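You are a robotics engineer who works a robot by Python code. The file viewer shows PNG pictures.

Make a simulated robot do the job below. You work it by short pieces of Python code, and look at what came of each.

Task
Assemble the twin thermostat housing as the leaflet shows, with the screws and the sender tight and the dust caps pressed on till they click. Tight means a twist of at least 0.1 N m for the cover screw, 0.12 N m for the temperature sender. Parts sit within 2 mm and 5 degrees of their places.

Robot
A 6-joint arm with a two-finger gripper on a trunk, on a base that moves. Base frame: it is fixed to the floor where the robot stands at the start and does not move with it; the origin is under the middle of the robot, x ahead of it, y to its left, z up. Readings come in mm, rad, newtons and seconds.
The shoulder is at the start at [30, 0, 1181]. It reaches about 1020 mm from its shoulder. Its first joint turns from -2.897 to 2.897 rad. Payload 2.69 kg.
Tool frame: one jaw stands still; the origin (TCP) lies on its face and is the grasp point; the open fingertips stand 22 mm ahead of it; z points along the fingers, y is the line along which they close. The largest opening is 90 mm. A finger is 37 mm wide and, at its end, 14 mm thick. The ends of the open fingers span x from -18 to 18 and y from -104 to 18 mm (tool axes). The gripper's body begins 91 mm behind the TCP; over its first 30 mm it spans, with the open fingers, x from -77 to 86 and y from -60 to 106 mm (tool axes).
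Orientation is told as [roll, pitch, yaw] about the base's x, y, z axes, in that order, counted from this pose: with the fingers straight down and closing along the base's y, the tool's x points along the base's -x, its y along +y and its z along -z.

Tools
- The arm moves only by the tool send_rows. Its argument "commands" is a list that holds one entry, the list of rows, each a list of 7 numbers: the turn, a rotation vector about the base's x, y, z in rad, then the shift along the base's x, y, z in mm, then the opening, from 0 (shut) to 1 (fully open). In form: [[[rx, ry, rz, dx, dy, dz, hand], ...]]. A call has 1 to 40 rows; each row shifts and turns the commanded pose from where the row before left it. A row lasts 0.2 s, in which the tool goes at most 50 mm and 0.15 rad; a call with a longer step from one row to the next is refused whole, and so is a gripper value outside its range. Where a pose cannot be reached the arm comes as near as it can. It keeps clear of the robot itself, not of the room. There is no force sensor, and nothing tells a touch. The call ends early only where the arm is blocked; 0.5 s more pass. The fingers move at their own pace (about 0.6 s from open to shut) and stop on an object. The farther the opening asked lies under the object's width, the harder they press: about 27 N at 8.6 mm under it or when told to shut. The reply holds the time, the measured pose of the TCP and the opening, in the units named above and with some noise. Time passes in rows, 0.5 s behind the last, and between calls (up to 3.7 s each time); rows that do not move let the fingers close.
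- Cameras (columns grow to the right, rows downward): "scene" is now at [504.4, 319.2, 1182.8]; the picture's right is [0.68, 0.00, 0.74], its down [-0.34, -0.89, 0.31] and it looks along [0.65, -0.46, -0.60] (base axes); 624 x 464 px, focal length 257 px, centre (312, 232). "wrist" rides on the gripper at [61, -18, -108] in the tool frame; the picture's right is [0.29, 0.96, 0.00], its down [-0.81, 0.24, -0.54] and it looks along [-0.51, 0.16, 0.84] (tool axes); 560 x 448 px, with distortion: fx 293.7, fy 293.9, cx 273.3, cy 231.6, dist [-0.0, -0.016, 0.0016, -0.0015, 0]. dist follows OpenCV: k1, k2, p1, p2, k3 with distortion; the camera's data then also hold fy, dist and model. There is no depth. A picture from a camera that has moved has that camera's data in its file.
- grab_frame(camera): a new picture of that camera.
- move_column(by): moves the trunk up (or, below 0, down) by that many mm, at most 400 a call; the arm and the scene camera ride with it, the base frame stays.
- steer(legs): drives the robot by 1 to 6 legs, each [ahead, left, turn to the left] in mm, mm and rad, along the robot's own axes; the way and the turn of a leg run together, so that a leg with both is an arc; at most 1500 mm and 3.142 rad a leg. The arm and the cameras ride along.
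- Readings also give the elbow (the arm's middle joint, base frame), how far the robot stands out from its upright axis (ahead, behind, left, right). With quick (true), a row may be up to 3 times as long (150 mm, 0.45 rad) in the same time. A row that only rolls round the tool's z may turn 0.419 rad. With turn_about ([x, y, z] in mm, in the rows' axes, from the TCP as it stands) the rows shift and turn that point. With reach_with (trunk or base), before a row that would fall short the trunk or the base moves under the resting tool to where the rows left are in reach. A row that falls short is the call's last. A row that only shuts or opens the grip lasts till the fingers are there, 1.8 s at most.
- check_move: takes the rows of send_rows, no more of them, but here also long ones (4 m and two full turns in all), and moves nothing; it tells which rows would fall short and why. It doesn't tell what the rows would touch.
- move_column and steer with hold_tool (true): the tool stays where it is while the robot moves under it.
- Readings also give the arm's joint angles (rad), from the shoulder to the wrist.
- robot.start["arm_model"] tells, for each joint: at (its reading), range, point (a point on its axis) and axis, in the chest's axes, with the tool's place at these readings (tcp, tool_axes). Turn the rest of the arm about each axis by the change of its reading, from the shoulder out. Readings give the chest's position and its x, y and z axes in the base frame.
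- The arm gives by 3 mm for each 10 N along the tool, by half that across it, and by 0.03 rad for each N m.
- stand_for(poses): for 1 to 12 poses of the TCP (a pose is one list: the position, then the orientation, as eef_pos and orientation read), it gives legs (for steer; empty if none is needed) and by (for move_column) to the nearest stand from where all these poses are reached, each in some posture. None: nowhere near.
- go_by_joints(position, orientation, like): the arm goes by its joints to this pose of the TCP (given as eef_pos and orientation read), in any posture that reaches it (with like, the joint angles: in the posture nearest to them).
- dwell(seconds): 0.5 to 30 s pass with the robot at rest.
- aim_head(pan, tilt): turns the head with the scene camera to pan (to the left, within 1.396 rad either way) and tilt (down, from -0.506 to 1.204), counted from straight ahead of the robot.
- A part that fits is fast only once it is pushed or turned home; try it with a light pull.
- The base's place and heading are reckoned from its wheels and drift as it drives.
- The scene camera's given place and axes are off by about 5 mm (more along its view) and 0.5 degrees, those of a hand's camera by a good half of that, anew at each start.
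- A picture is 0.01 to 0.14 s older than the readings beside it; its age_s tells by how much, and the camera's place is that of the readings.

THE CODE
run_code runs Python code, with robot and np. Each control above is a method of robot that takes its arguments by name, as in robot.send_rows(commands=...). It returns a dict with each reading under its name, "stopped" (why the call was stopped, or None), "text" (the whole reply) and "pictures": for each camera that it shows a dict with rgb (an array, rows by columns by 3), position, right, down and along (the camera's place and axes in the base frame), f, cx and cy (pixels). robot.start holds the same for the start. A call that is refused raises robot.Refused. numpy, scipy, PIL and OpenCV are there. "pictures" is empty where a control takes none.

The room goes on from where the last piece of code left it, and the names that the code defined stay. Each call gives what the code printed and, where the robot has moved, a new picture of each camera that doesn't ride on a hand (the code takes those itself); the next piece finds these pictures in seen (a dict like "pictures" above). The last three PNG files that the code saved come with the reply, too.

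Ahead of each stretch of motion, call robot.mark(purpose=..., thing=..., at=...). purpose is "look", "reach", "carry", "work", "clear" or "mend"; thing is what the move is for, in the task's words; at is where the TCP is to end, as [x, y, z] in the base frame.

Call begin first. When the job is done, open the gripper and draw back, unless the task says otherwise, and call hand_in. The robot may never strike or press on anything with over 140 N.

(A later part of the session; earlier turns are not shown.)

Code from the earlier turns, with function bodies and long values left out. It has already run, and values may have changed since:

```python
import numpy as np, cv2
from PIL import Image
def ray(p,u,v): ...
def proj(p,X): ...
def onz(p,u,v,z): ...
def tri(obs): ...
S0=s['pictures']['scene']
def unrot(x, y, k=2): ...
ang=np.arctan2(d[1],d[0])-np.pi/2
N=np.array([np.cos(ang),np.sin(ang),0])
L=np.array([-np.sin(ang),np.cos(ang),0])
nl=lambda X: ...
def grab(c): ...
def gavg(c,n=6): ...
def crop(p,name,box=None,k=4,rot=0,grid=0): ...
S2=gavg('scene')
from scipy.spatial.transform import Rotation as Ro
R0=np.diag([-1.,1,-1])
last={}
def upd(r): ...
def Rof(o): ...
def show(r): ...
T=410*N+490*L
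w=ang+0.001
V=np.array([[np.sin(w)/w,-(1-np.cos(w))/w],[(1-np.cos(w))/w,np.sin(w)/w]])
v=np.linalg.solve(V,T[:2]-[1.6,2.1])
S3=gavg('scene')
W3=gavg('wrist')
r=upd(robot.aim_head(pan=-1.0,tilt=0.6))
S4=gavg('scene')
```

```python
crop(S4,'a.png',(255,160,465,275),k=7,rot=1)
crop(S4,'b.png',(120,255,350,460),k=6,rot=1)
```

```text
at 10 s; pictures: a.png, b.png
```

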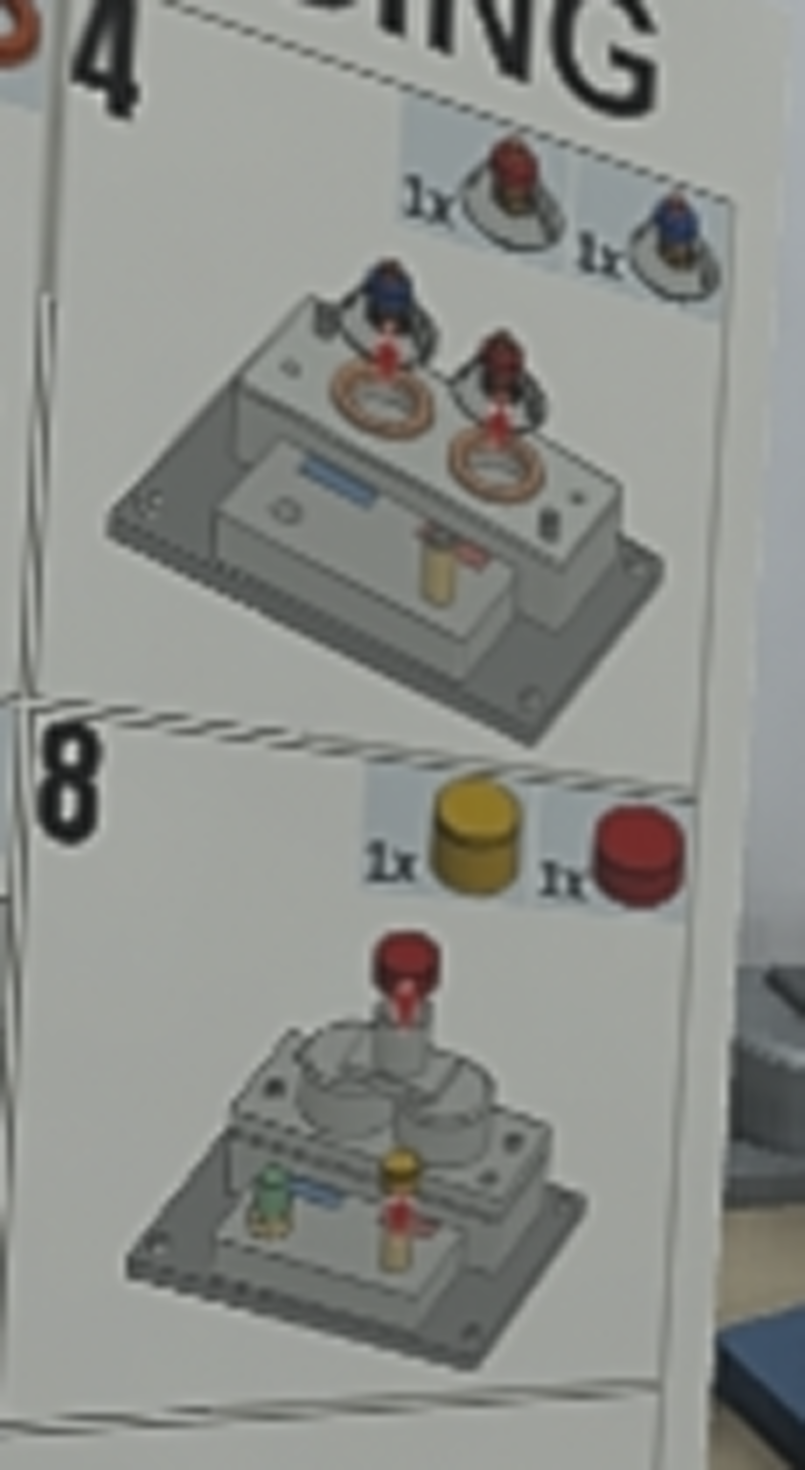

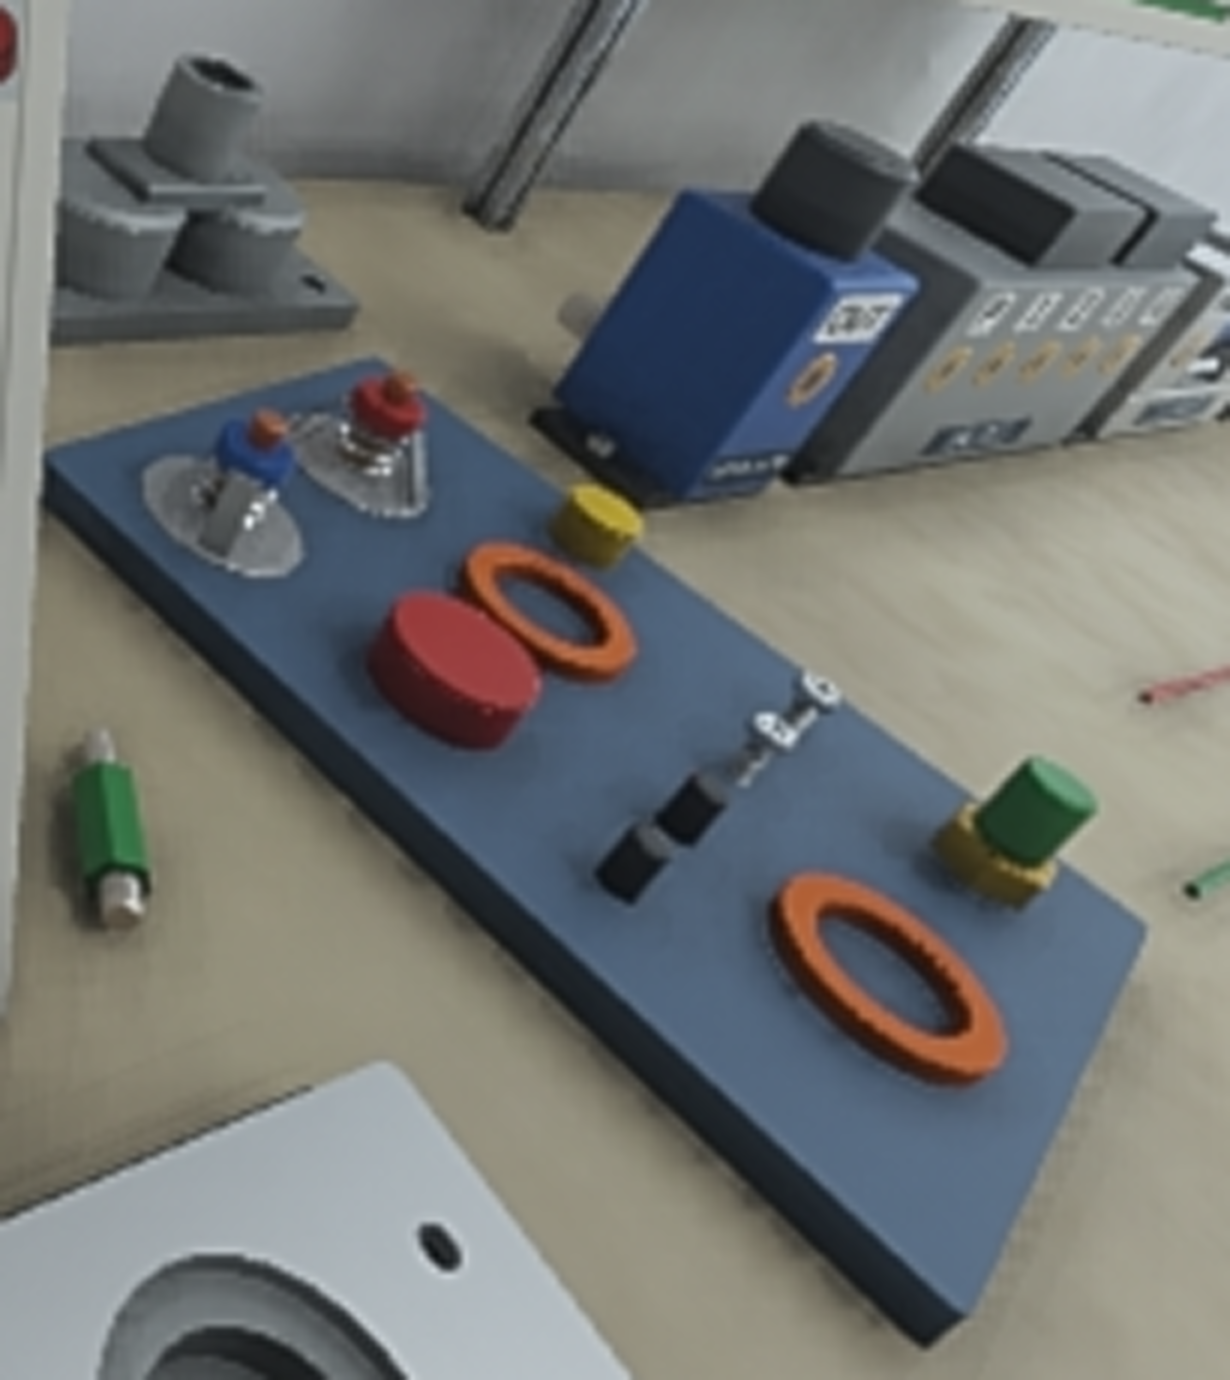

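```python
for n,a,b in [('dowR',(148,422),(722,1056)),('scrR',(152,495),(657,963)),('dowL',(499,594),(294,1109))]:
    X,e=tri([(W3,a[0]/2-.25,a[1]/2-.25),(S4,*unrot(*b))]);print(n,X,nl(X),e)
from scipy import ndimage as ndi
def P(n,l,z): return n*N+l*L+np.array([0,0,z])
def NL(X): X=np.array(X,float);return np.array([X@N,X@L,X[2]])
def ortho(p,z,n0,n1,l0,l1,k=5,name=None,grid=10):
    ns=n1-(np.arange(int((n1-n0)*k))+.5)/k; ls=l1-(np.arange(int((l1-l0)*k))+.5)/k
    ll,nn=np.meshgrid(ls,ns)
    X=nn.reshape(-1,1)*N+ll.reshape(-1,1)*L+[0,0,z]
    uv=fproj(p,X).astype(np.float32)
    im=cv2.remap(p['rgb'],uv[:,0].reshape(nn.shape),uv[:,1].reshape(nn.shape),cv2.INTER_CUBIC)
    if grid:
        for n in range(int(np.ceil(n0/grid))*grid,int(n1),grid):
            Y=int((n1-n)*k);cv2.line(im,(0,Y),(8,Y),(255,255,0),1);cv2.putText(im,str(n),(10,Y+4),0,.4,(255,255,0),1)
            for l in range(int(np.ceil(l0/grid))*grid,int(l1),grid):
                cv2.circle(im,(int((l1-l)*k),Y),1,(0,255,255),-1)
        for l in range(int(np.ceil(l0/grid))*grid,int(l1),grid):
            Xx=int((l1-l)*k);cv2.line(im,(Xx,0),(Xx,8),(255,255,0),1);cv2.putText(im,str(l),(Xx-10,20),0,.4,(255,255,0),1)
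    if name: Image.fromarray(im).save(name)
    return im
def fproj(p,X):
    X=np.atleast_2d(np.array(X,float))-np.array(p['position'])
    zc=X@p['along'];zc=np.where(zc<1,1e-3,zc);x=X@p['right']/zc;y=X@p['down']/zc
    if 'dist' in p:
        k1,k2,p1,p2,k3=p['dist'];r2=np.minimum(x*x+y*y,3);g=1+k1*r2+k2*r2**2+k3*r2**3
        x,y=x*g+2*p1*x*y+p2*(r2+2*x*x),y*g+p1*(r2+2*y*y)+2*p2*x*y
    return np.stack([x*p['f']+p['cx'],y*p.get('fy',p['f'])+p['cy']],1)
ortho(W3,940,720,920,540,800,name='a.png');ortho(S4,940,720,920,540,800,name='b.png');
```

```text
dowR [935.61814881 294.08892115 933.23206903] [796. 573. 933.] [array([-1.1,  0.5]), array([-1. , -0.5])]
scrR [967.54914493 282.64666747 933.5755573 ] [830. 572. 934.] [array([-1.5,  0.7]), array([-1.2, -0.6])]
dowL [1029.57525993  414.30364647  928.42925104] [847. 717. 928.] [array([ 0.2, -0. ]), array([0.3, 0.2])]
at 10 s; pictures: a.png, b.png
```

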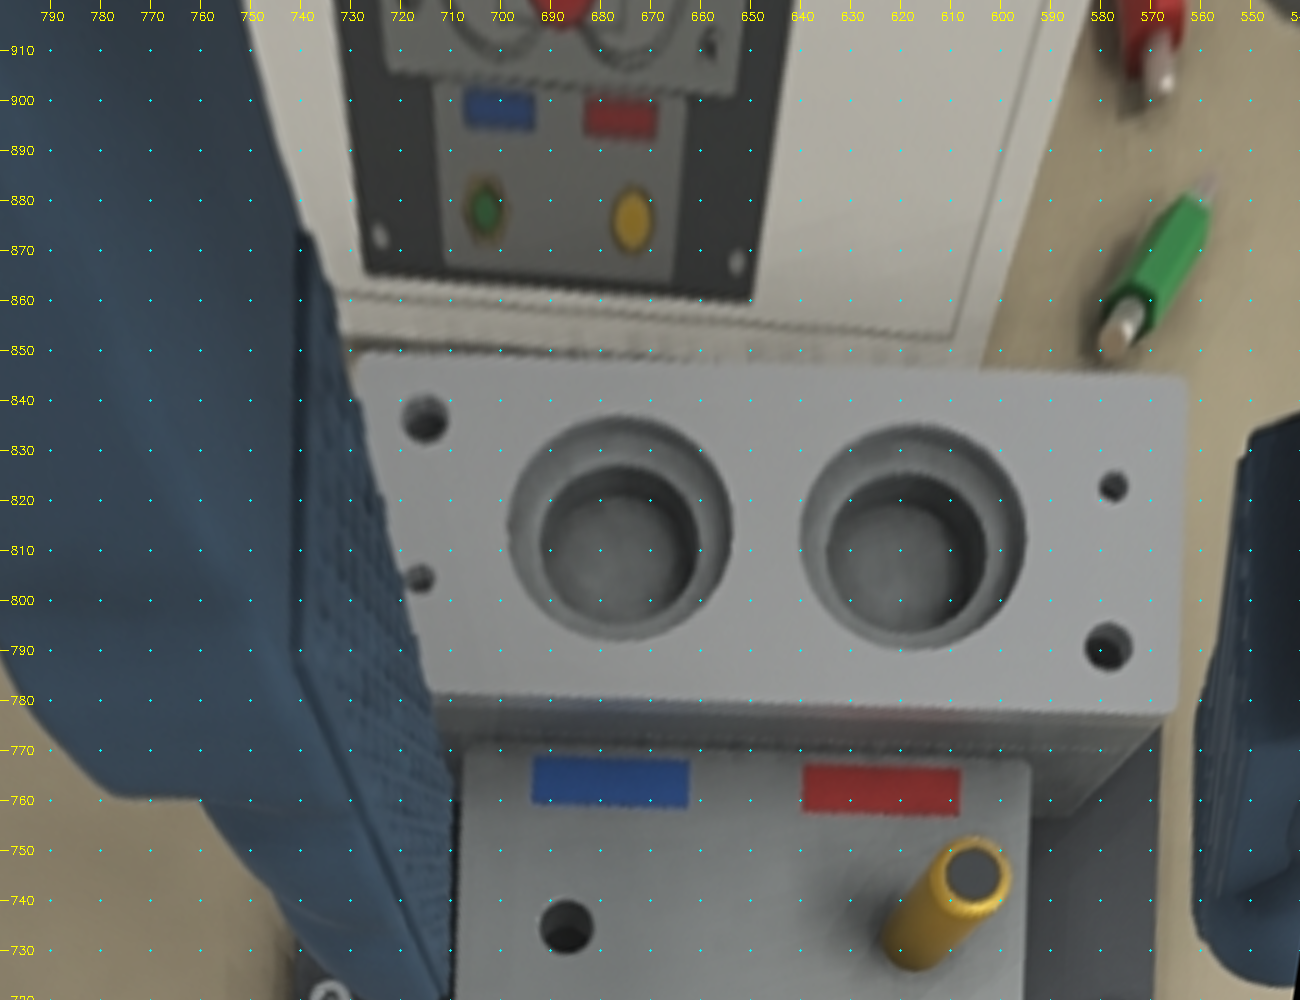

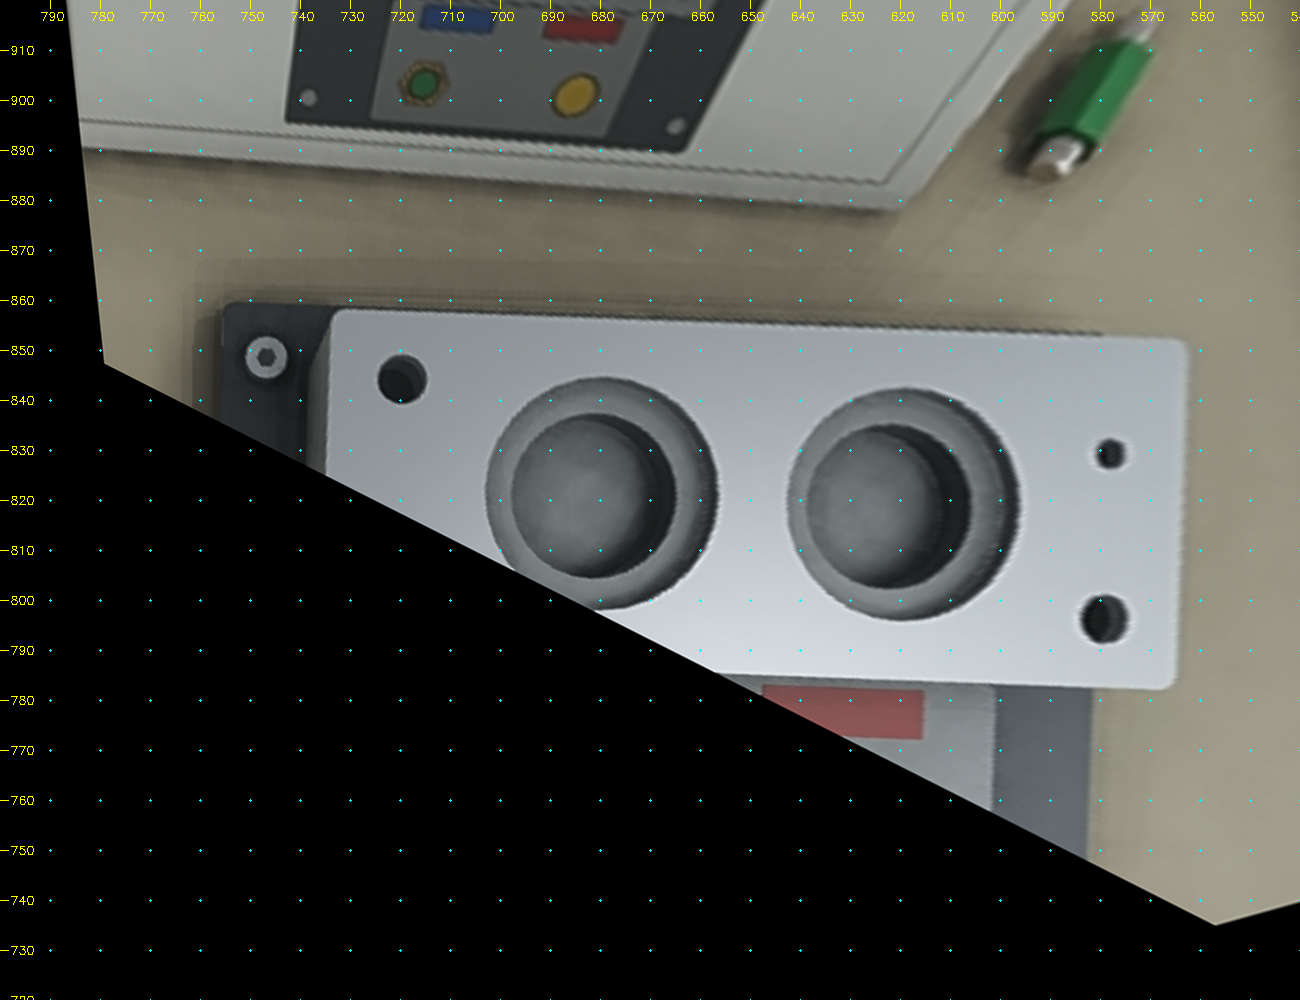

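```python
def s4(x,y): # coords in the tray crop of S4
    return 350-(y+.5)/6-.5+0, 255+(x+.5)/6-.5
def s2(x,y): return 200+(x+.5)/3-.5, 40+(y+.5)/3-.5
for n,a,b in [('dowel1 top',(652,838),(258,915)),('dowel2 top',(710,790),(254,968)),('scr1',(775,728),(251,1033)),('scr2',(820,688),(246,1086)),('sender top',(1058,787),(224,1131)),('ring1',(893,968),(203,994)),('ring2',(552,604),(283,998)),('redcap',(466,652),(295,913)),('yel',(604,508),(295,1069)),('blue top',(270,422),(358,890)),('red top',(403,380),(353,980)),('cover top',(218,75),(445,980)),('tray fl',(965,1310),(155,890)),('tray fr',(1143,930),(140,1212)),('tray bl',(48,457),(346,836))]:
    X,e=tri([(S4,*s4(*a)),(S2,*s2(*b))]);print(n,NL(X).round(),e)
```

```text
dowel1 top [874. 430. 916.] [array([-0.4, -0.2]), array([0.2, 0.2])]
dowel2 top [879. 396. 916.] [array([ 0.1, -0. ]), array([-0., -0.])]
scr1 [885. 356. 919.] [array([-0.1, -0.1]), array([0.1, 0. ])]
scr2 [890. 324. 919.] [array([-0.4, -0.2]), array([0.3, 0.2])]
sender top [842. 315. 935.] [array([-0., -0.]), array([0., 0.])]
ring1 [834. 385. 908.] [array([0.3, 0.1]), array([-0.2, -0.1])]
ring2 [941. 368. 909.] [array([0.1, 0. ]), array([-0.1, -0. ])]
redcap [928. 428. 916.] [array([-0.5, -0.2]), array([0.3, 0.2])]
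yel [962. 319. 917.] [array([-0.2, -0.1]), array([0.1, 0.1])]
blue top [995. 446. 935.] [array([-0.5, -0.2]), array([0.3, 0.2])]
red top [1005.  378.  936.] [array([-0.2, -0.1]), array([0.2, 0.1])]
cover top [1119.  374.  976.] [array([0.1, 0. ]), array([-0.1, -0. ])]
tray fl [786. 443. 896.] [array([-3.6, -0.8]), array([1.5, 1.4])]
tray fr [815. 273. 903.] [array([1.1, 0.3]), array([-0.8, -0.6])]
tray bl [1025.  485.  904.] [array([-0.1, -0.1]), array([0.1, 0. ])]
at 10 s; pictures: none, as the robot has not moved
```

```python
def Ryaw(y): return Ro.from_euler('z',y).as_matrix()@R0
YAW=ang
cmd={'p':np.array(last['eef_pos'],float),'R':Rof(last['orientation']),'h':1.0}
def rows_for(way,step=35,astep=0.12,ease=True):
    # way: list of (pos,R,hand); straight legs, corners left to the arm's lag
    rows=[];p,Rm,h=cmd['p'].copy(),cmd['R'].copy(),cmd['h']
    for i,wp in enumerate(way):
        p2,R2,h2=wp[:3]; st=wp[3] if len(wp)>3 else step
        p2=np.array(p2,float);R2=Rm if R2 is None else R2;h2=h if h2 is None else h2
        rv=Ro.from_matrix(R2@Rm.T).as_rotvec()
        n=max(1,int(np.ceil(max(np.linalg.norm(p2-p)/st,np.linalg.norm(rv)/astep)-1e-6)))
        w=np.ones(n)
        if ease and n>=3:
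            if i==0: w=np.r_[.5,w]
            if i==len(way)-1: w=np.r_[w,.4]
        w=w/w.sum()
        for x in w: rows.append([*(rv*x),*((p2-p)*x),h2])
        p,Rm,h=p2,R2,h2
    return [[float(a) for a in r] for r in rows],p,Rm,h
def go(way,quiet=False,**k):
    rows,p,Rm,h=rows_for(way,**k)
    for i in range(0,len(rows),40):
        r=upd(robot.send_rows(commands=[rows[i:i+40]]))
        if r['stopped']: print('STOPPED',r['stopped']);break
    cmd.update(p=p,R=Rm,h=h)
    if not quiet: rep()
    return r
def rep():
    r=last;Rm=Rof(r['orientation'])
    print('t',r['time'],'nl',NL(r['eef_pos']).round(1),'err',(NL(r['eef_pos'])-NL(cmd['p'])).round(1),'rot err',Ro.from_matrix(Rm@cmd['R'].T).as_rotvec().round(4),'w',r['width'],'q',r['joint angles'],'chest z',r['chest position'][2],r['stopped'])
pics={}
def snap(name,n=6):
    for c in ['wrist','scene']:
        p=gavg(c,n);p['cam']=c;p['eef']=np.array(last['eef_pos']);p['ori']=np.array(last['orientation']);p['head']=last['head pan, tilt'];p['w']=last['width']
        pics[c[0]+name]=p
for nm,p_ in [('w3',W3),('s4',S4)]:
    p_['cam']='wrist' if nm[0]=='w' else 'scene';p_['eef']=np.array(last['eef_pos']);p_['ori']=np.array(last['orientation']);pics[nm]=p_
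print(last['eef_pos'],last['orientation'])
robot.mark(purpose='look',thing='dowel pin',at=last['eef_pos'])
upd(robot.aim_head(pan=-0.2,tilt=0.42))
snap('5')
robot.mark(purpose='reach',thing='dowel pin',at=list(P(874,435,930)))
go([(P(850,470,1020),Ryaw(YAW),1)])
snap('6')
crop(pics['w6'],'a.png',k=2);crop(pics['s5'],'b.png',k=2)
```

```text
[905.0, 442.0, 1012.4] [-0.002, 0.003, -0.33]
t 14.9 nl [ 851.3  470.1 1020.2] err [1.3 0.1 0.2] rot err [-0.0016 -0.0016 -0.0012] w 90.4 q [0.031, 0.335, 0.0, 2.225, -0.003, 0.578, -0.037] chest z 1180.9 None
at 15 s; pictures: scene, a.png, b.png
```

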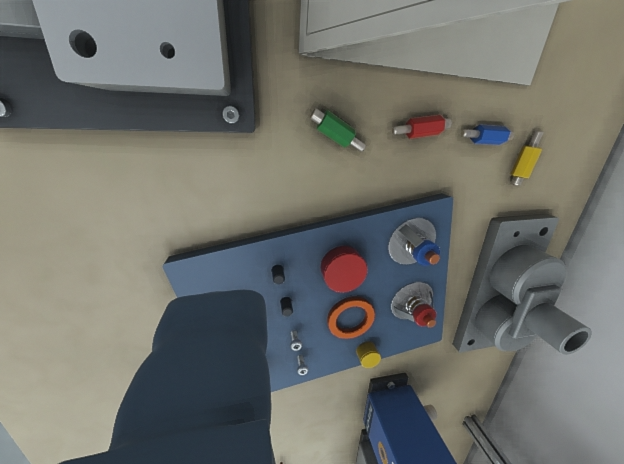

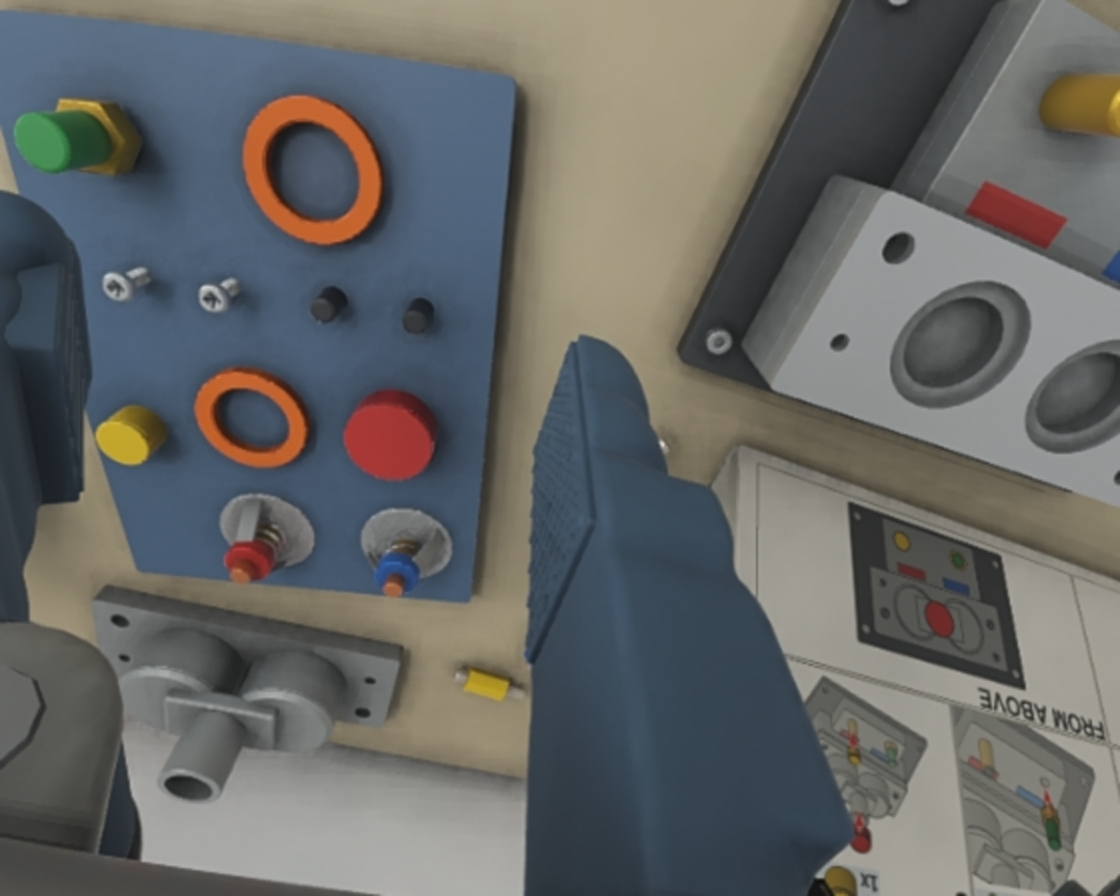

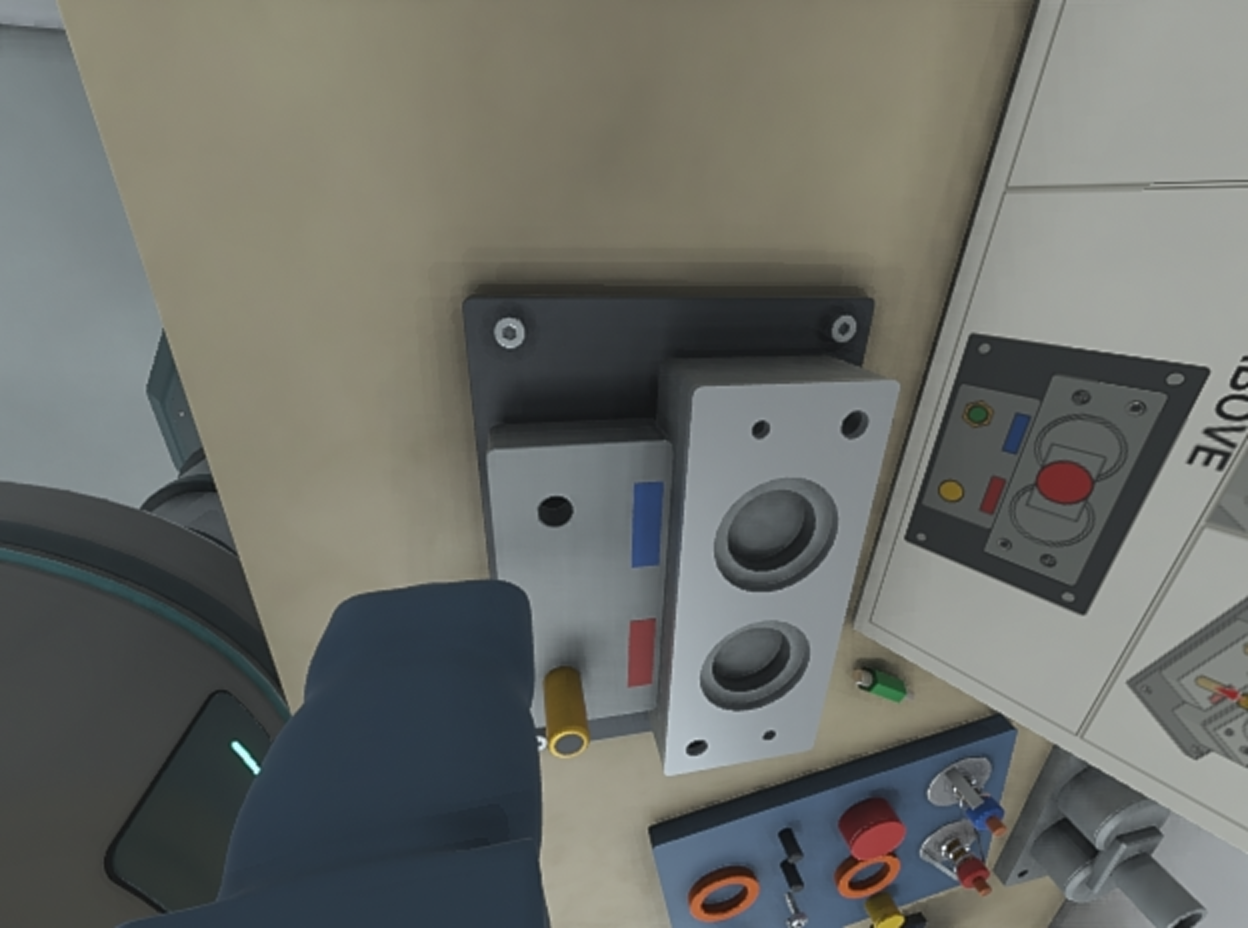

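```python
crop(pics['s6'],'a.png',(250,180,600,400),k=4,grid=20)
crop(pics['w6'],'b.png',(0,30,260,420),k=4,grid=20)
print(pics['w6']['position'],pics['s6']['position'])
for i in range(4):
    q=grab('wrist');print(q['position'],q['along'],q['age_s'])
```

```text
[ 892.9  180.1 1128.1] [ 997.8  242.7 1090.1]
[ 892.9  180.1 1128.1] [ 0.5361 -0.0161 -0.8439] 0.05
[ 892.9  180.1 1128.1] [ 0.5361 -0.0161 -0.8439] 0.05
[ 892.9  180.1 1128.1] [ 0.5361 -0.0161 -0.8439] 0.05
[ 892.9  180.1 1128.1] [ 0.5361 -0.0161 -0.8439] 0.05
at 15 s; pictures: a.png, b.png
```

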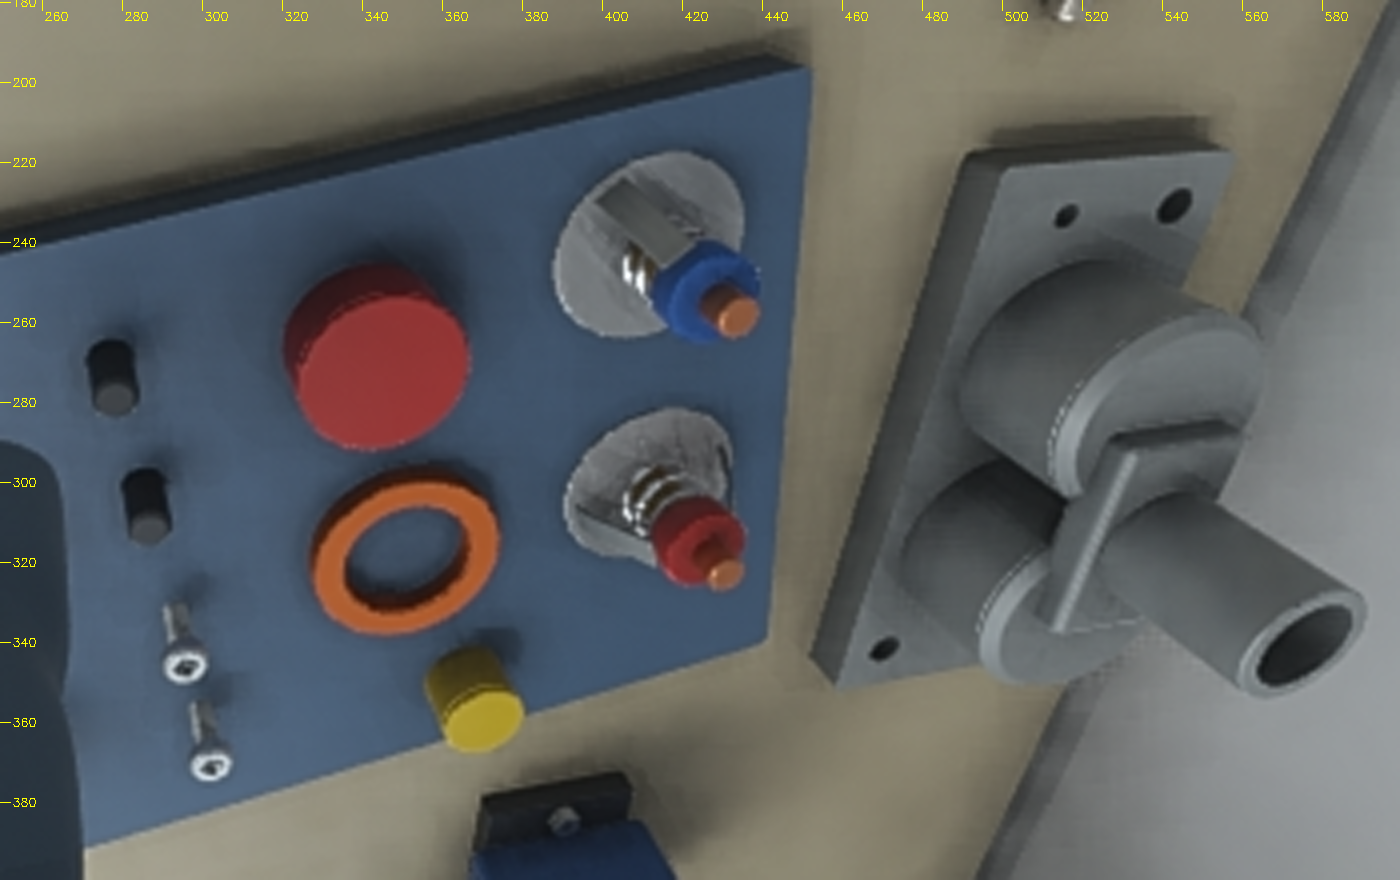

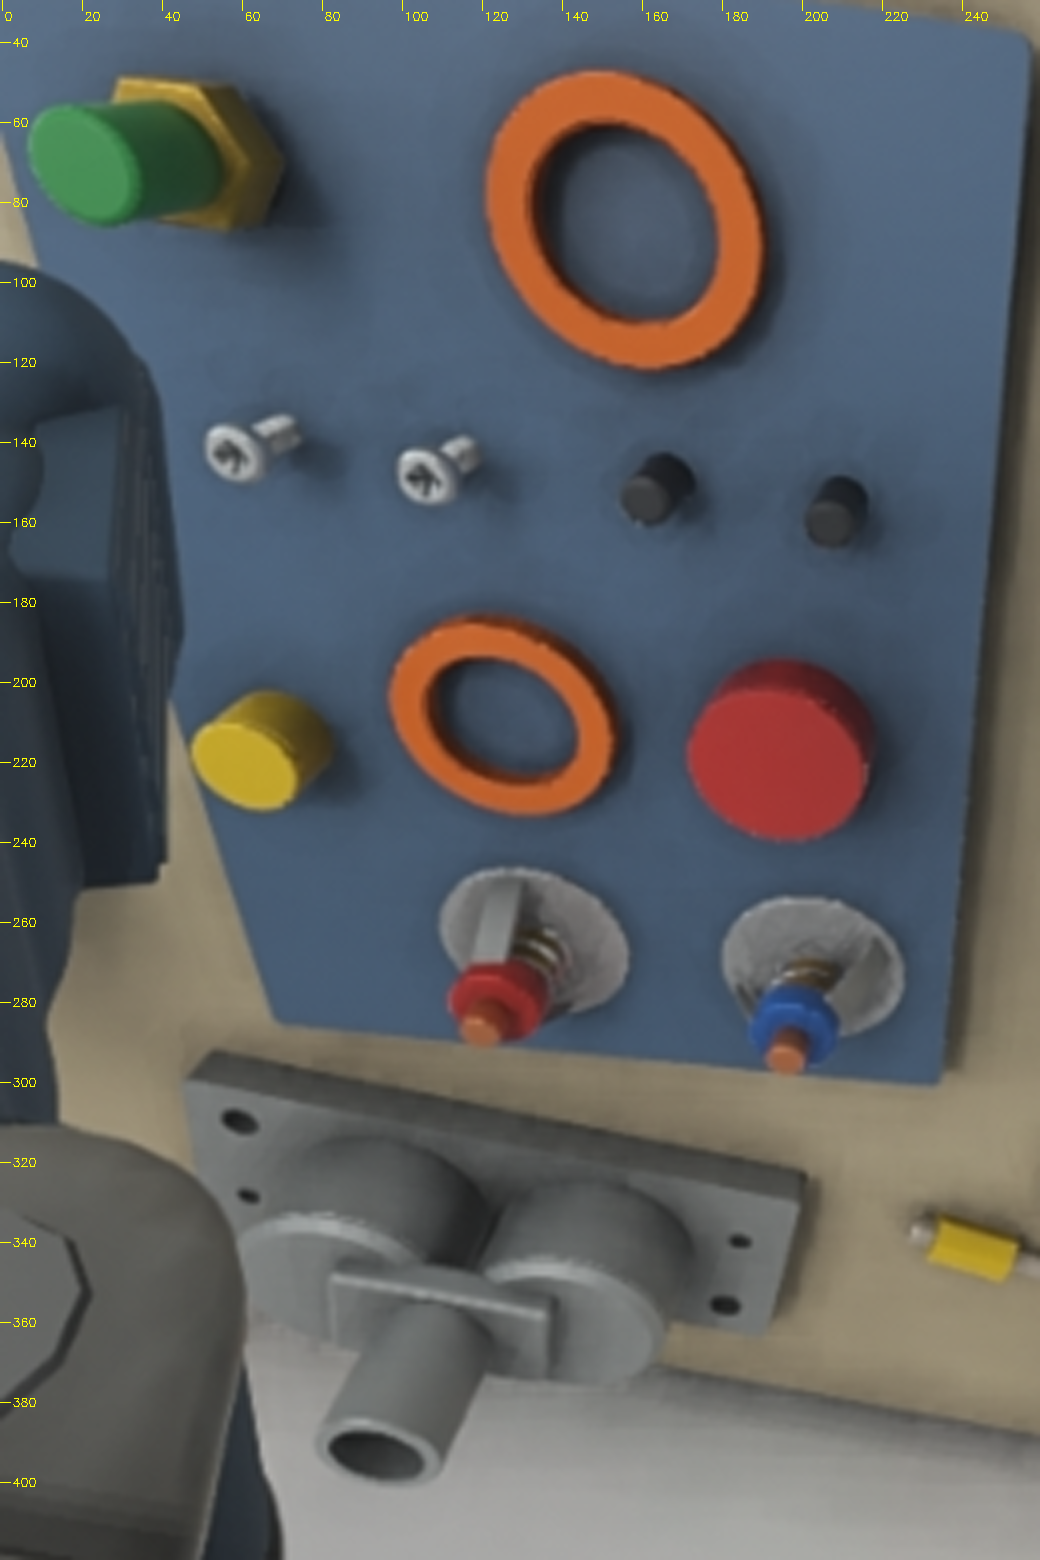

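```python
from scipy.optimize import least_squares
print('same image twice:',np.array_equal(grab('wrist')['rgb'],grab('wrist')['rgb']))
delta={'wrist':np.zeros(6),'scene':np.zeros(6)}
def cal(p,d=None,st=None):
    d=delta[p['cam']] if d is None else d
    C=np.stack([p['right'],p['down'],p['along']],1)
    U,_,Vt=np.linalg.svd(C);C=U@Vt
    pos=np.array(p['position'])+C@d[3:6];C=C@Ro.from_rotvec(d[:3]).as_matrix()
    if st is not None:
        Rs=Ro.from_rotvec(st[:3]).as_matrix();pos=p['eef']+Rs@(pos-p['eef'])+st[3:];C=Rs@C
    q=dict(p);q.update(position=pos,right=C[:,0],down=C[:,1],along=C[:,2]);return q
def samp(p,uv):
    a=p['rgb'].astype(np.float32)
    sh=uv.shape[:-1];uv=uv.reshape(-1,2)
    return np.stack([ndi.map_coordinates(a[...,c],[uv[:,1],uv[:,0]],order=3,mode='nearest') for c in range(3)],-1).reshape(*sh,3)
def fitcirc(p,X,r,w=1.5,arc=None,sign=0,fixr=False,it=3,M=48,chan=None,ax=None):
    # horizontal circle near X (base) in calibrated picture p; sign +1: brighter outside
    X=np.array(X,float).copy()
    th=np.linspace(0,2*np.pi,M,endpoint=False) if arc is None else np.radians(np.linspace(*arc,M))
    e1,e2=(N,L) if ax is None else ax
    D=np.cos(th)[:,None]*e1+np.sin(th)[:,None]*e2
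    for k in range(it):
        ts=np.linspace(-w,w,41)
        Q=X+D[:,None,:]*(r+ts)[None,:,None]
        uv=fproj(p,Q.reshape(-1,3)).reshape(M,41,2)
        c=samp(p,uv)
        if chan is not None: c=c@np.array(chan,float)[:,None]
        g=ndi.gaussian_filter1d(c,2,axis=1,order=1,mode='nearest')
        m=np.linalg.norm(g,axis=2) if sign==0 else sign*g.mean(2)
        j=np.clip(m.argmax(1),1,39);ii=np.arange(M)
        a,b,cc=m[ii,j-1],m[ii,j],m[ii,j+1]
        off=np.clip(.5*(a-cc)/(a-2*b+cc-1e-9),-1,1)
        rr=r+ts[j]+off*(ts[1]-ts[0])
        ins=(uv[:,20,0]>1)&(uv[:,20,0]<p['rgb'].shape[1]-2)&(uv[:,20,1]>1)&(uv[:,20,1]<p['rgb'].shape[0]-2)
        ok=(j>1)&(j<39)&(b>0.25*np.median(b))&ins
        pts=np.stack([np.cos(th)*rr,np.sin(th)*rr],1)[ok]
        f=lambda x:np.linalg.norm(pts-x[:2],axis=1)-(r if fixr else x[2])
        sol=least_squares(f,[0,0,r],loss='cauchy',f_scale=.15)
        E=X+pts[:,:1]*e1+pts[:,1:]*e2
        X=X+sol.x[0]*e1+sol.x[1]*e2
        if not fixr:r=sol.x[2]
        w=max(w*.7,min(w,1.0))
    return dict(X=X,r=r,rms=np.median(np.abs(sol.fun)),n=len(pts),E=E,uv=fproj(p,X)[0],ax=(e1,e2))
def tile(p,f,size=200,half=None):
    e1,e2=f.get('ax',(N,L))
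    th=np.linspace(0,2*np.pi,60);C=fproj(p,f['X']+f['r']*(np.cos(th)[:,None]*e1+np.sin(th)[:,None]*e2))
    c=f['uv'];h=half or max(np.abs(C-c).max()*1.6,10);k=size/2/h
    A=np.array([[k,0,size/2-k*c[0]],[0,k,size/2-k*c[1]]])
    im=cv2.warpAffine(p['rgb'],A,(size,size),flags=cv2.INTER_CUBIC)
    for q in C[::2]: cv2.circle(im,tuple(np.round(A@[*q,1]).astype(int)),1,(0,255,0),-1)
    cv2.circle(im,(size//2,size//2),1,(255,0,255),-1)
    return im
def sheet(ims,name,cols=7):
    ims=list(ims)
    while len(ims)%cols: ims.append(np.zeros_like(ims[0]))
    Image.fromarray(np.vstack([np.hstack(ims[i:i+cols]) for i in range(0,len(ims),cols)])).save(name)
h2=lambda x,y:(x/2-.25,y/2-.25)
c6s=lambda x,y:(250+x/4-.375,180+y/4-.375)
c6w=lambda x,y:(x/4-.375,30+y/4-.375)
obs={
'w3':{'dowR':h2(148,422),'scrR':h2(152,495),'dowL':h2(499,594),'snd':h2(488,358),'stub':h2(230,320),'bFR':h2(122,195),'bFL':h2(640,356),'boreR':h2(262,496),'boreL':h2(416,534)},
's4':{'dowR':unrot(722,1056),'scrR':unrot(657,963),'dowL':unrot(294,1109),'bBL':unrot(177,1150),'red':s4(466,652),'yel':s4(604,508),'sndtop':s4(1058,787),'ring1':s4(893,968),'ring2':s4(552,604),'boreR':unrot(603,1042),'boreL':unrot(455,1135)},
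's5':{'dowR':h2(696,747),'scrR':h2(768,735),'dowL':h2(854,424),'scrL':h2(761,429),'snd':h2(555,510),'stub':h2(569,741),'bFL':h2(509,332),'bBL':h2(843,328),'boreL':h2(775,536),'boreR':h2(755,666),'ring1':h2(724,896),'red':h2(875,836)},
'w6':{'dowR':h2(898,247),'scrR':h2(839,342),'bBR':h2(718,341),'boreR':h2(960,347),'d1':c6w(830,523),'d2':c6w(645,501),'s1':c6w(425,478),'s2':c6w(232,455),'red':c6w(778,764),'yel':c6w(245,766),'ring1':c6w(624,226),'ring2':c6w(500,722),'sndtop':c6w(84,165),'tB':c6w(786,1058),'tR':c6w(481,1028),'cvtop':c6w(376,1455),'cvdL':c6w(725,1305),'cvsL':c6w(740,1241),'cvdR':c6w(239,1121)},
's6':{'dowR':(82,44),'scrR':(167,50),'bBR':(231,115),'d1':c6s(115,398),'d2':c6s(150,527),'s1':c6s(185,666),'s2':c6s(211,766),'red':c6s(383,372),'yel':c6s(482,720),'ring2':c6s(406,557),'tB':c6s(737,317),'tR':c6s(725,574),'cvtop':c6s(1304,645),'cvdL':c6s(1174,205),'cvsL':c6s(1066,215),'cvdR':c6s(884,648)}}
sig={}
pts={};stn={}
def BA(verbose=True,s_def=.5):
    names=sorted({f for o in obs.values() for f in o if sum(f in oo for oo in obs.values())>=2})
    for f in names:
        if f not in pts: pts[f]=tri([(cal(pics[k]),*o[f]) for k,o in obs.items() if f in o])[0]
    sts=sorted({k[1:] for k in obs})
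    x0=np.r_[delta['wrist'],delta['scene'],np.concatenate([stn.get(k,np.zeros(6)) for k in sts]),np.concatenate([pts[f] for f in names])]
    ns=len(sts)
    def un(x): return {'wrist':x[:6],'scene':x[6:12]},{k:x[12+6*i:18+6*i] for i,k in enumerate(sts)},{f:x[12+6*ns+3*i:15+6*ns+3*i] for i,f in enumerate(names)}
    def res(x,full=False):
        d,st,X=un(x);out=[];det={}
        for k,o in obs.items():
            fs=[f for f in o if f in X]
            if not fs: continue
            q=cal(pics[k],d[pics[k]['cam']],st[k[1:]])
            e=fproj(q,np.array([X[f] for f in fs]))-np.array([o[f] for f in fs])
            det[k]=dict(zip(fs,e));out.append((e/np.array([sig.get((k,f),s_def) for f in fs])[:,None]).ravel())
        for g in planes:
            zs=np.array([X[f][2] for f in g if f in X]);out.append((zs-zs.mean())/.1)
        out+= [d['wrist']/np.r_[[.005]*3,[3]*3],d['scene']/np.r_[[.009]*3,[5]*3]]+[st[k]/np.r_[[.001]*3,[.2]*3] for k in sts]
        return det if full else np.concatenate(out)
    sol=least_squares(res,x0,x_scale='jac',loss='soft_l1',f_scale=2)
    d,st,X=un(sol.x);delta.update(d);stn.update(st);pts.update(X)
    cov=np.linalg.inv(sol.jac.T@sol.jac);sd=np.sqrt(np.diag(cov))
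    if verbose:
        np.set_printoptions(suppress=True,linewidth=200)
        print('cost',sol.cost,'n',len(sol.fun)-len(x0));print('wrist',d['wrist'].round(4),sd[:6].round(4));print('scene',d['scene'].round(4),sd[6:12].round(4))
        det=res(sol.x,True)
        for k in det: print(k,'rms',np.sqrt(np.mean(np.square(list(det[k].values())))).round(2),{f:e.round(1).tolist() for f,e in det[k].items() if np.abs(e).max()>.8},'st',stn[k[1:]].round(4))
        if verbose>0.5:
            for i,f in enumerate(names): print(f,NL(X[f]).round(2),sd[12+6*ns+3*i:15+6*ns+3*i].round(1))
planes=[['dowR','dowL','scrR','scrL','boreR','boreL'],['bFL','bFR','bBL','bBR'],['d1','d2'],['s1','s2'],['ring1','ring2'],['tB','tR'],['cvdL','cvsL','cvdR','cvsR']]
BA(s_def=1.)
```

```text
same image twice: False
cost 6.672030121743546 n 74
wrist [-0.0044 -0.0008 -0.0036 -0.0493  1.3686 -0.1489] [0.0042 0.0039 0.0021 2.3712 1.5799 0.9547]
scene [ 0.0063 -0.0003 -0.0018 -0.7459 -1.0302  5.0455] [0.0027 0.0038 0.0025 1.1426 2.3967 1.4568]
w3 rms 0.37 {'boreL': [0.8, 0.3]} st [ 0.0001 -0.0002  0.0002  0.0651  0.0474  0.0277]
s4 rms 0.41 {'boreR': [0.7, 0.9]} st [ 0.0001 -0.      0.0002 -0.0134 -0.0276  0.0041]
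s5 rms 0.26 {} st [-0.0003  0.     -0.     -0.025  -0.0133  0.0195]
w6 rms 0.2 {} st [-0.0001  0.0001 -0.0001 -0.026  -0.0063 -0.0516]
s6 rms 0.19 {} st [-0.0001  0.0001 -0.0001 -0.026  -0.0063 -0.0516]
bBL [862.77 742.82 895.49] [1.9 2.5 1.7]
bBR [856.77 544.62 895.49] [1.8 2.5 1.7]
bFL [737.37 746.54 895.48] [1.8 2.5 1.7]
boreL [824.81 676.76 931.22] [1.7 2.5 0.8]
boreR [823.23 614.5  931.21] [1.7 2.5 0.8]
cvdL [1155.84  435.37  893.93] [3.5 3.4 2.7]
cvdR [1110.96  289.85  893.93] [2.8 4.3 2.7]
cvsL [1121.97  435.66  893.93] [3.2 3.3 2.7]
cvtop [1133.11  362.87  967.03] [3.4 3.9 2.3]
d1 [879.73 424.31 909.38] [1.8 2.6 1.6]
d2 [885.56 390.03 909.38] [1.8 2.6 1.6]
dowL [848.94 717.24 931.22] [1.8 2.5 0.8]
dowR [800.29 572.4  931.23] [1.7 2.5 0.8]
red [936.48 422.66 908.59] [1.8 2.6 1.6]
ring1 [840.03 379.3  900.6 ] [1.8 2.6 1.5]
ring2 [948.81 361.6  900.6 ] [1.9 2.7 1.5]
s1 [891.7  351.09 912.34] [1.8 2.8 1.6]
s2 [897.35 316.57 912.34] [1.8 2.9 1.6]
scrR [834.39 571.55 931.24] [1.7 2.5 0.8]
snd [747.77 686.97 914.  ] [1.8 2.5 1.8]
sndtop [848.58 307.48 928.18] [1.8 3.3 2.6]
stub [745.45 606.97 943.93] [1.7 2.6 1.4]
tB [1003.19  439.4   928.66] [2.1 2.7 1.9]
tR [1014.69  370.48  928.66] [2.1 3.  1.9]
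yel [969.6  312.3  910.28] [1.9 3.3 2.1]
at 15 s; pictures: none, as the robot has not moved
```

```python
rad={'dowR':(5,1),'dowL':(5,1),'scrR':(3,1),'scrL':(3,1),'snd':(5.7,1),'stub':(5.5,1),'bFR':(5.3,-1),'bFL':(5.3,-1),'bBR':(5.3,-1),'bBL':(5.3,-1),'boreR':(23.8,1),'boreL':(23.8,1),'d1':(4,0),'d2':(4,0),'s1':(4.8,-1),'s2':(4.8,-1),'red':(17,0),'yel':(10,0),'ring1':(23,-1),'ring2':(23,-1),'sndtop':(8,-1),'tB':(3.7,-1),'tR':(3.7,-1),'cvtop':(11,1),'cvdL':(4.6,1),'cvdR':(4.6,1),'cvsL':(3,1),'cvsR':(3,1)}
fits={}
def calk(k): return cal(pics[k],None,stn.get(k[1:]))
def refit(keys,name='a.png',skip=(),w=1.3):
    ims=[]
    for k in keys:
        q=calk(k)
        for f in obs[k]:
            if f not in rad or (k,f) in skip: continue
            z=pts[f][2] if f in pts else zguess[f]
            F=fitcirc(q,onz(q,*obs[k][f],z),rad[f][0],w=w,sign=rad[f][1]);fits[k,f]=F
            im=tile(q,F,170);cv2.putText(im,f"{k} {f} r{F['r']:.1f}",(2,12),0,.45,(255,255,0),1)
            dd=F['uv']-obs[k][f];cv2.putText(im,f"{F['rms']:.2f} {dd[0]:.1f},{dd[1]:.1f}",(2,165),0,.45,(255,255,0),1);ims.append(im)
    sheet(ims,name,cols=8)
zguess={'scrL':931.2,'bFR':895.5}
refit(['w3','s4','s5'],'a.png');refit(['w6','s6'],'b.png')
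```

```text
at 15 s; pictures: a.png, b.png
```

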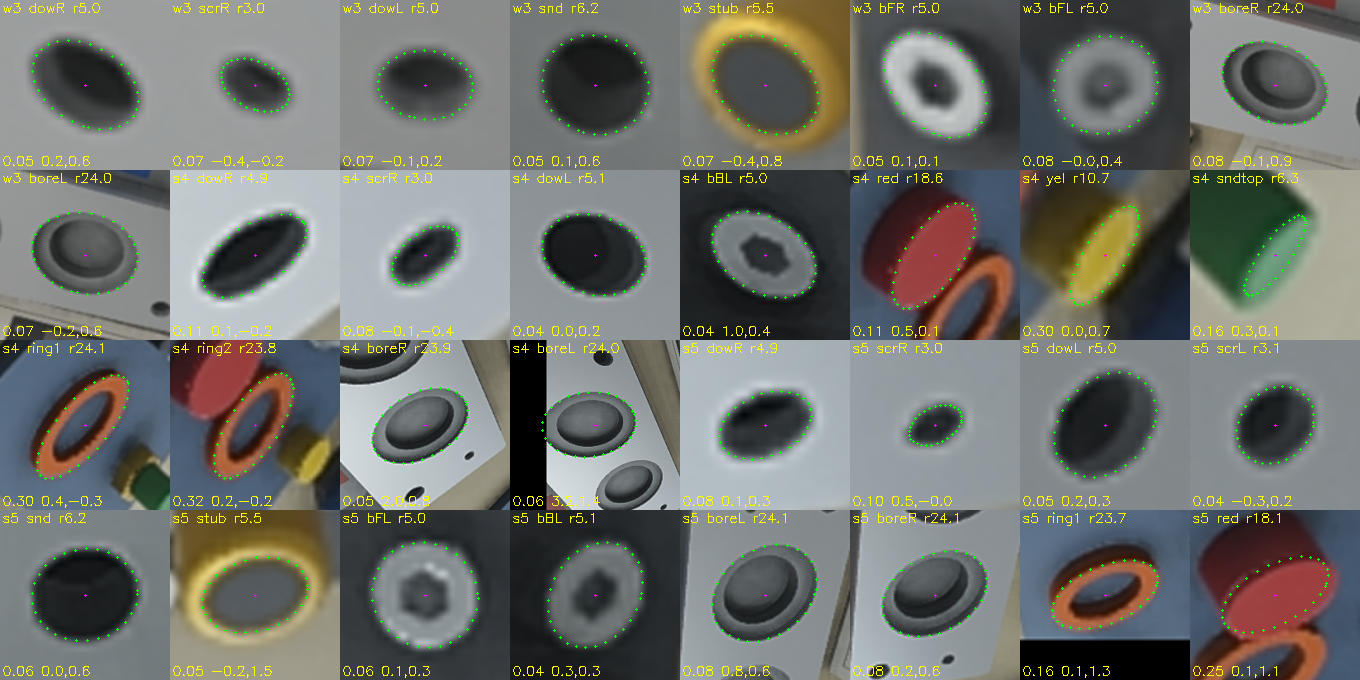

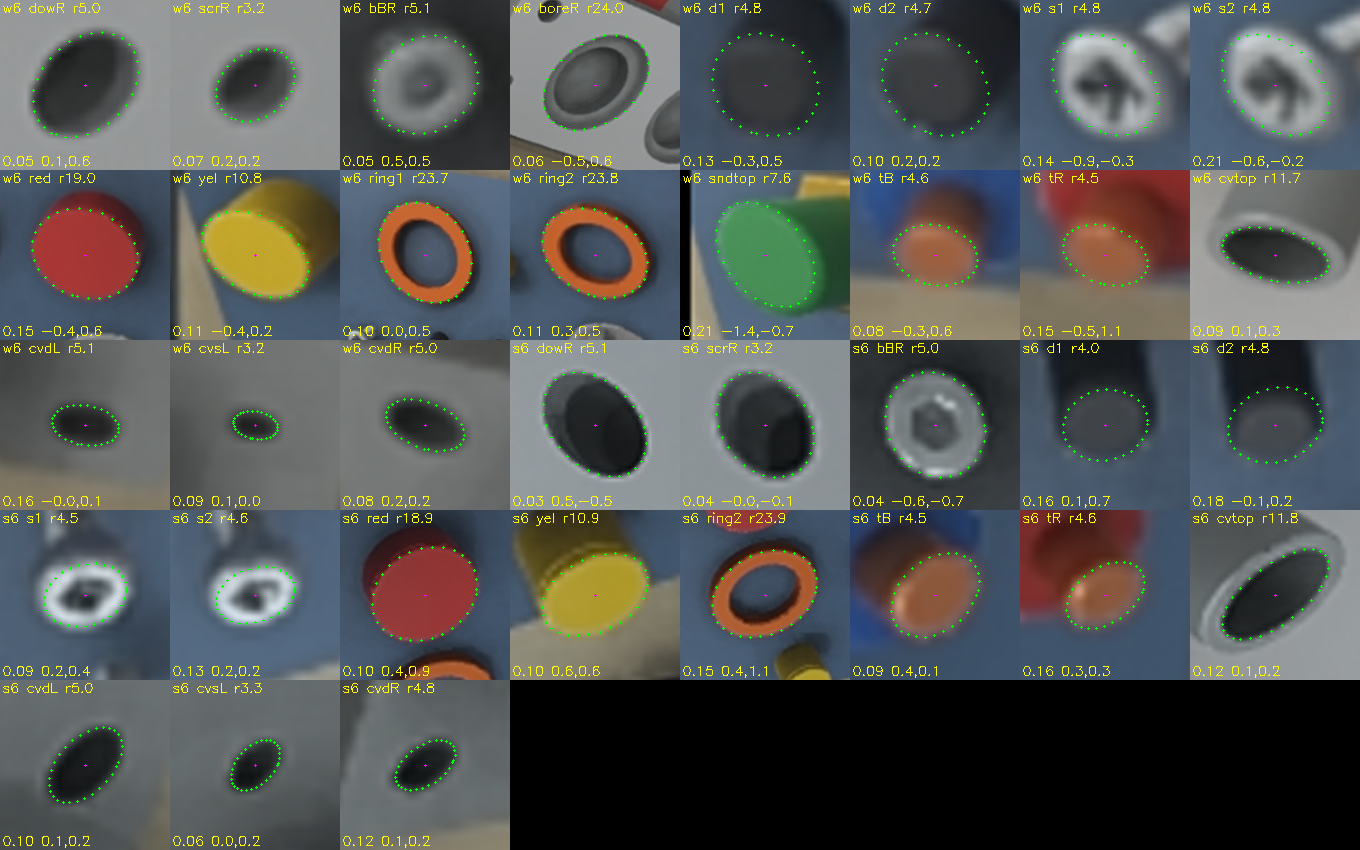

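```python
good={'dowR','dowL','scrR','scrL','snd','stub','bFR','bFL','bBR','bBL','boreR','boreL','cvdL','cvdR','cvsL','cvsR','cvtop'}
def accept(keys):
    for (k,f),F in fits.items():
        if k in keys and f in obs[k]:
            obs[k][f]=tuple(F['uv']);sig[k,f]=.12 if f in good else .4
accept(obs.keys())
del obs['s4']['sndtop']
BA()
for a,b in [('dowR','dowL'),('cvdR','cvdL'),('boreL','boreR'),('dowR','scrR'),('cvdL','cvsL'),('bBL','bBR'),('bBL','bFL')]: print(a,b,np.linalg.norm(pts[a]-pts[b]).round(2))
```

```text
cost 15.009415554608445 n 73
wrist [-0.0053  0.0012 -0.0026 -0.3834  1.7692 -0.2324] [0.0018 0.0016 0.0011 2.3219 1.2604 0.5757]
scene [ 0.0091 -0.001  -0.0018  0.0786 -1.1407  4.5821] [0.001  0.0017 0.0013 0.6701 2.2512 1.3224]
w3 rms 0.04 {} st [ 0.0008 -0.0008  0.0003  0.3187  0.1803  0.1601]
s4 rms 0.11 {} st [0.0003 0.0001 0.0001 0.0015 0.0069 0.0115]
s5 rms 0.19 {'red': [0.8, 0.3]} st [-0.0013  0.0002  0.0004 -0.2369 -0.1714 -0.0274]
w6 rms 0.09 {} st [ 0.0001  0.0002 -0.0004 -0.0472 -0.0138 -0.1409]
s6 rms 0.09 {} st [ 0.0001  0.0002 -0.0004 -0.0472 -0.0138 -0.1409]
bBL [863.08 743.45 896.62] [1.4 2.3 0.6]
bBR [857.14 545.64 896.64] [1.4 2.3 0.6]
bFL [738.   747.01 896.59] [1.4 2.3 0.6]
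boreL [826.02 676.54 931.73] [1.4 2.3 0.6]
boreR [824.22 614.61 931.73] [1.4 2.3 0.6]
cvdL [1157.44  435.65  893.39] [1.7 2.4 1. ]
cvdR [1111.99  290.17  893.41] [1.6 2.6 1. ]
cvsL [1123.28  436.06  893.41] [1.6 2.4 1. ]
cvtop [1134.4   362.94  966.68] [1.6 2.5 0.9]
d1 [880.44 424.47 909.53] [1.4 2.3 0.8]
d2 [886.02 390.56 909.51] [1.4 2.4 0.8]
dowL [849.26 717.83 931.76] [1.4 2.3 0.6]
dowR [801.02 573.23 931.76] [1.4 2.3 0.5]
red [937.33 422.79 909.15] [1.4 2.4 0.8]
ring1 [840.78 379.78 901.15] [1.4 2.4 0.8]
ring2 [949.57 362.27 901.15] [1.4 2.4 0.8]
s1 [892.58 350.2  911.2 ] [1.4 2.4 0.8]
s2 [898.23 315.8  911.21] [1.4 2.4 0.8]
scrR [834.95 572.25 931.79] [1.4 2.3 0.6]
snd [748.26 687.76 915.78] [1.4 2.3 0.6]
stub [745.84 607.94 945.77] [1.4 2.3 0.6]
tB [1004.7   439.56  928.32] [1.5 2.4 0.9]
tR [1016.36  370.3   928.33] [1.5 2.4 0.9]
yel [970.47 312.26 910.21] [1.4 2.5 1. ]
dowR dowL 152.43
cvdR cvdL 152.42
boreL boreR 61.95
dowR scrR 33.95
cvdL cvsL 34.16
bBL bBR 197.9
bBL bFL 125.13
at 15 s; pictures: none, as the robot has not moved
```

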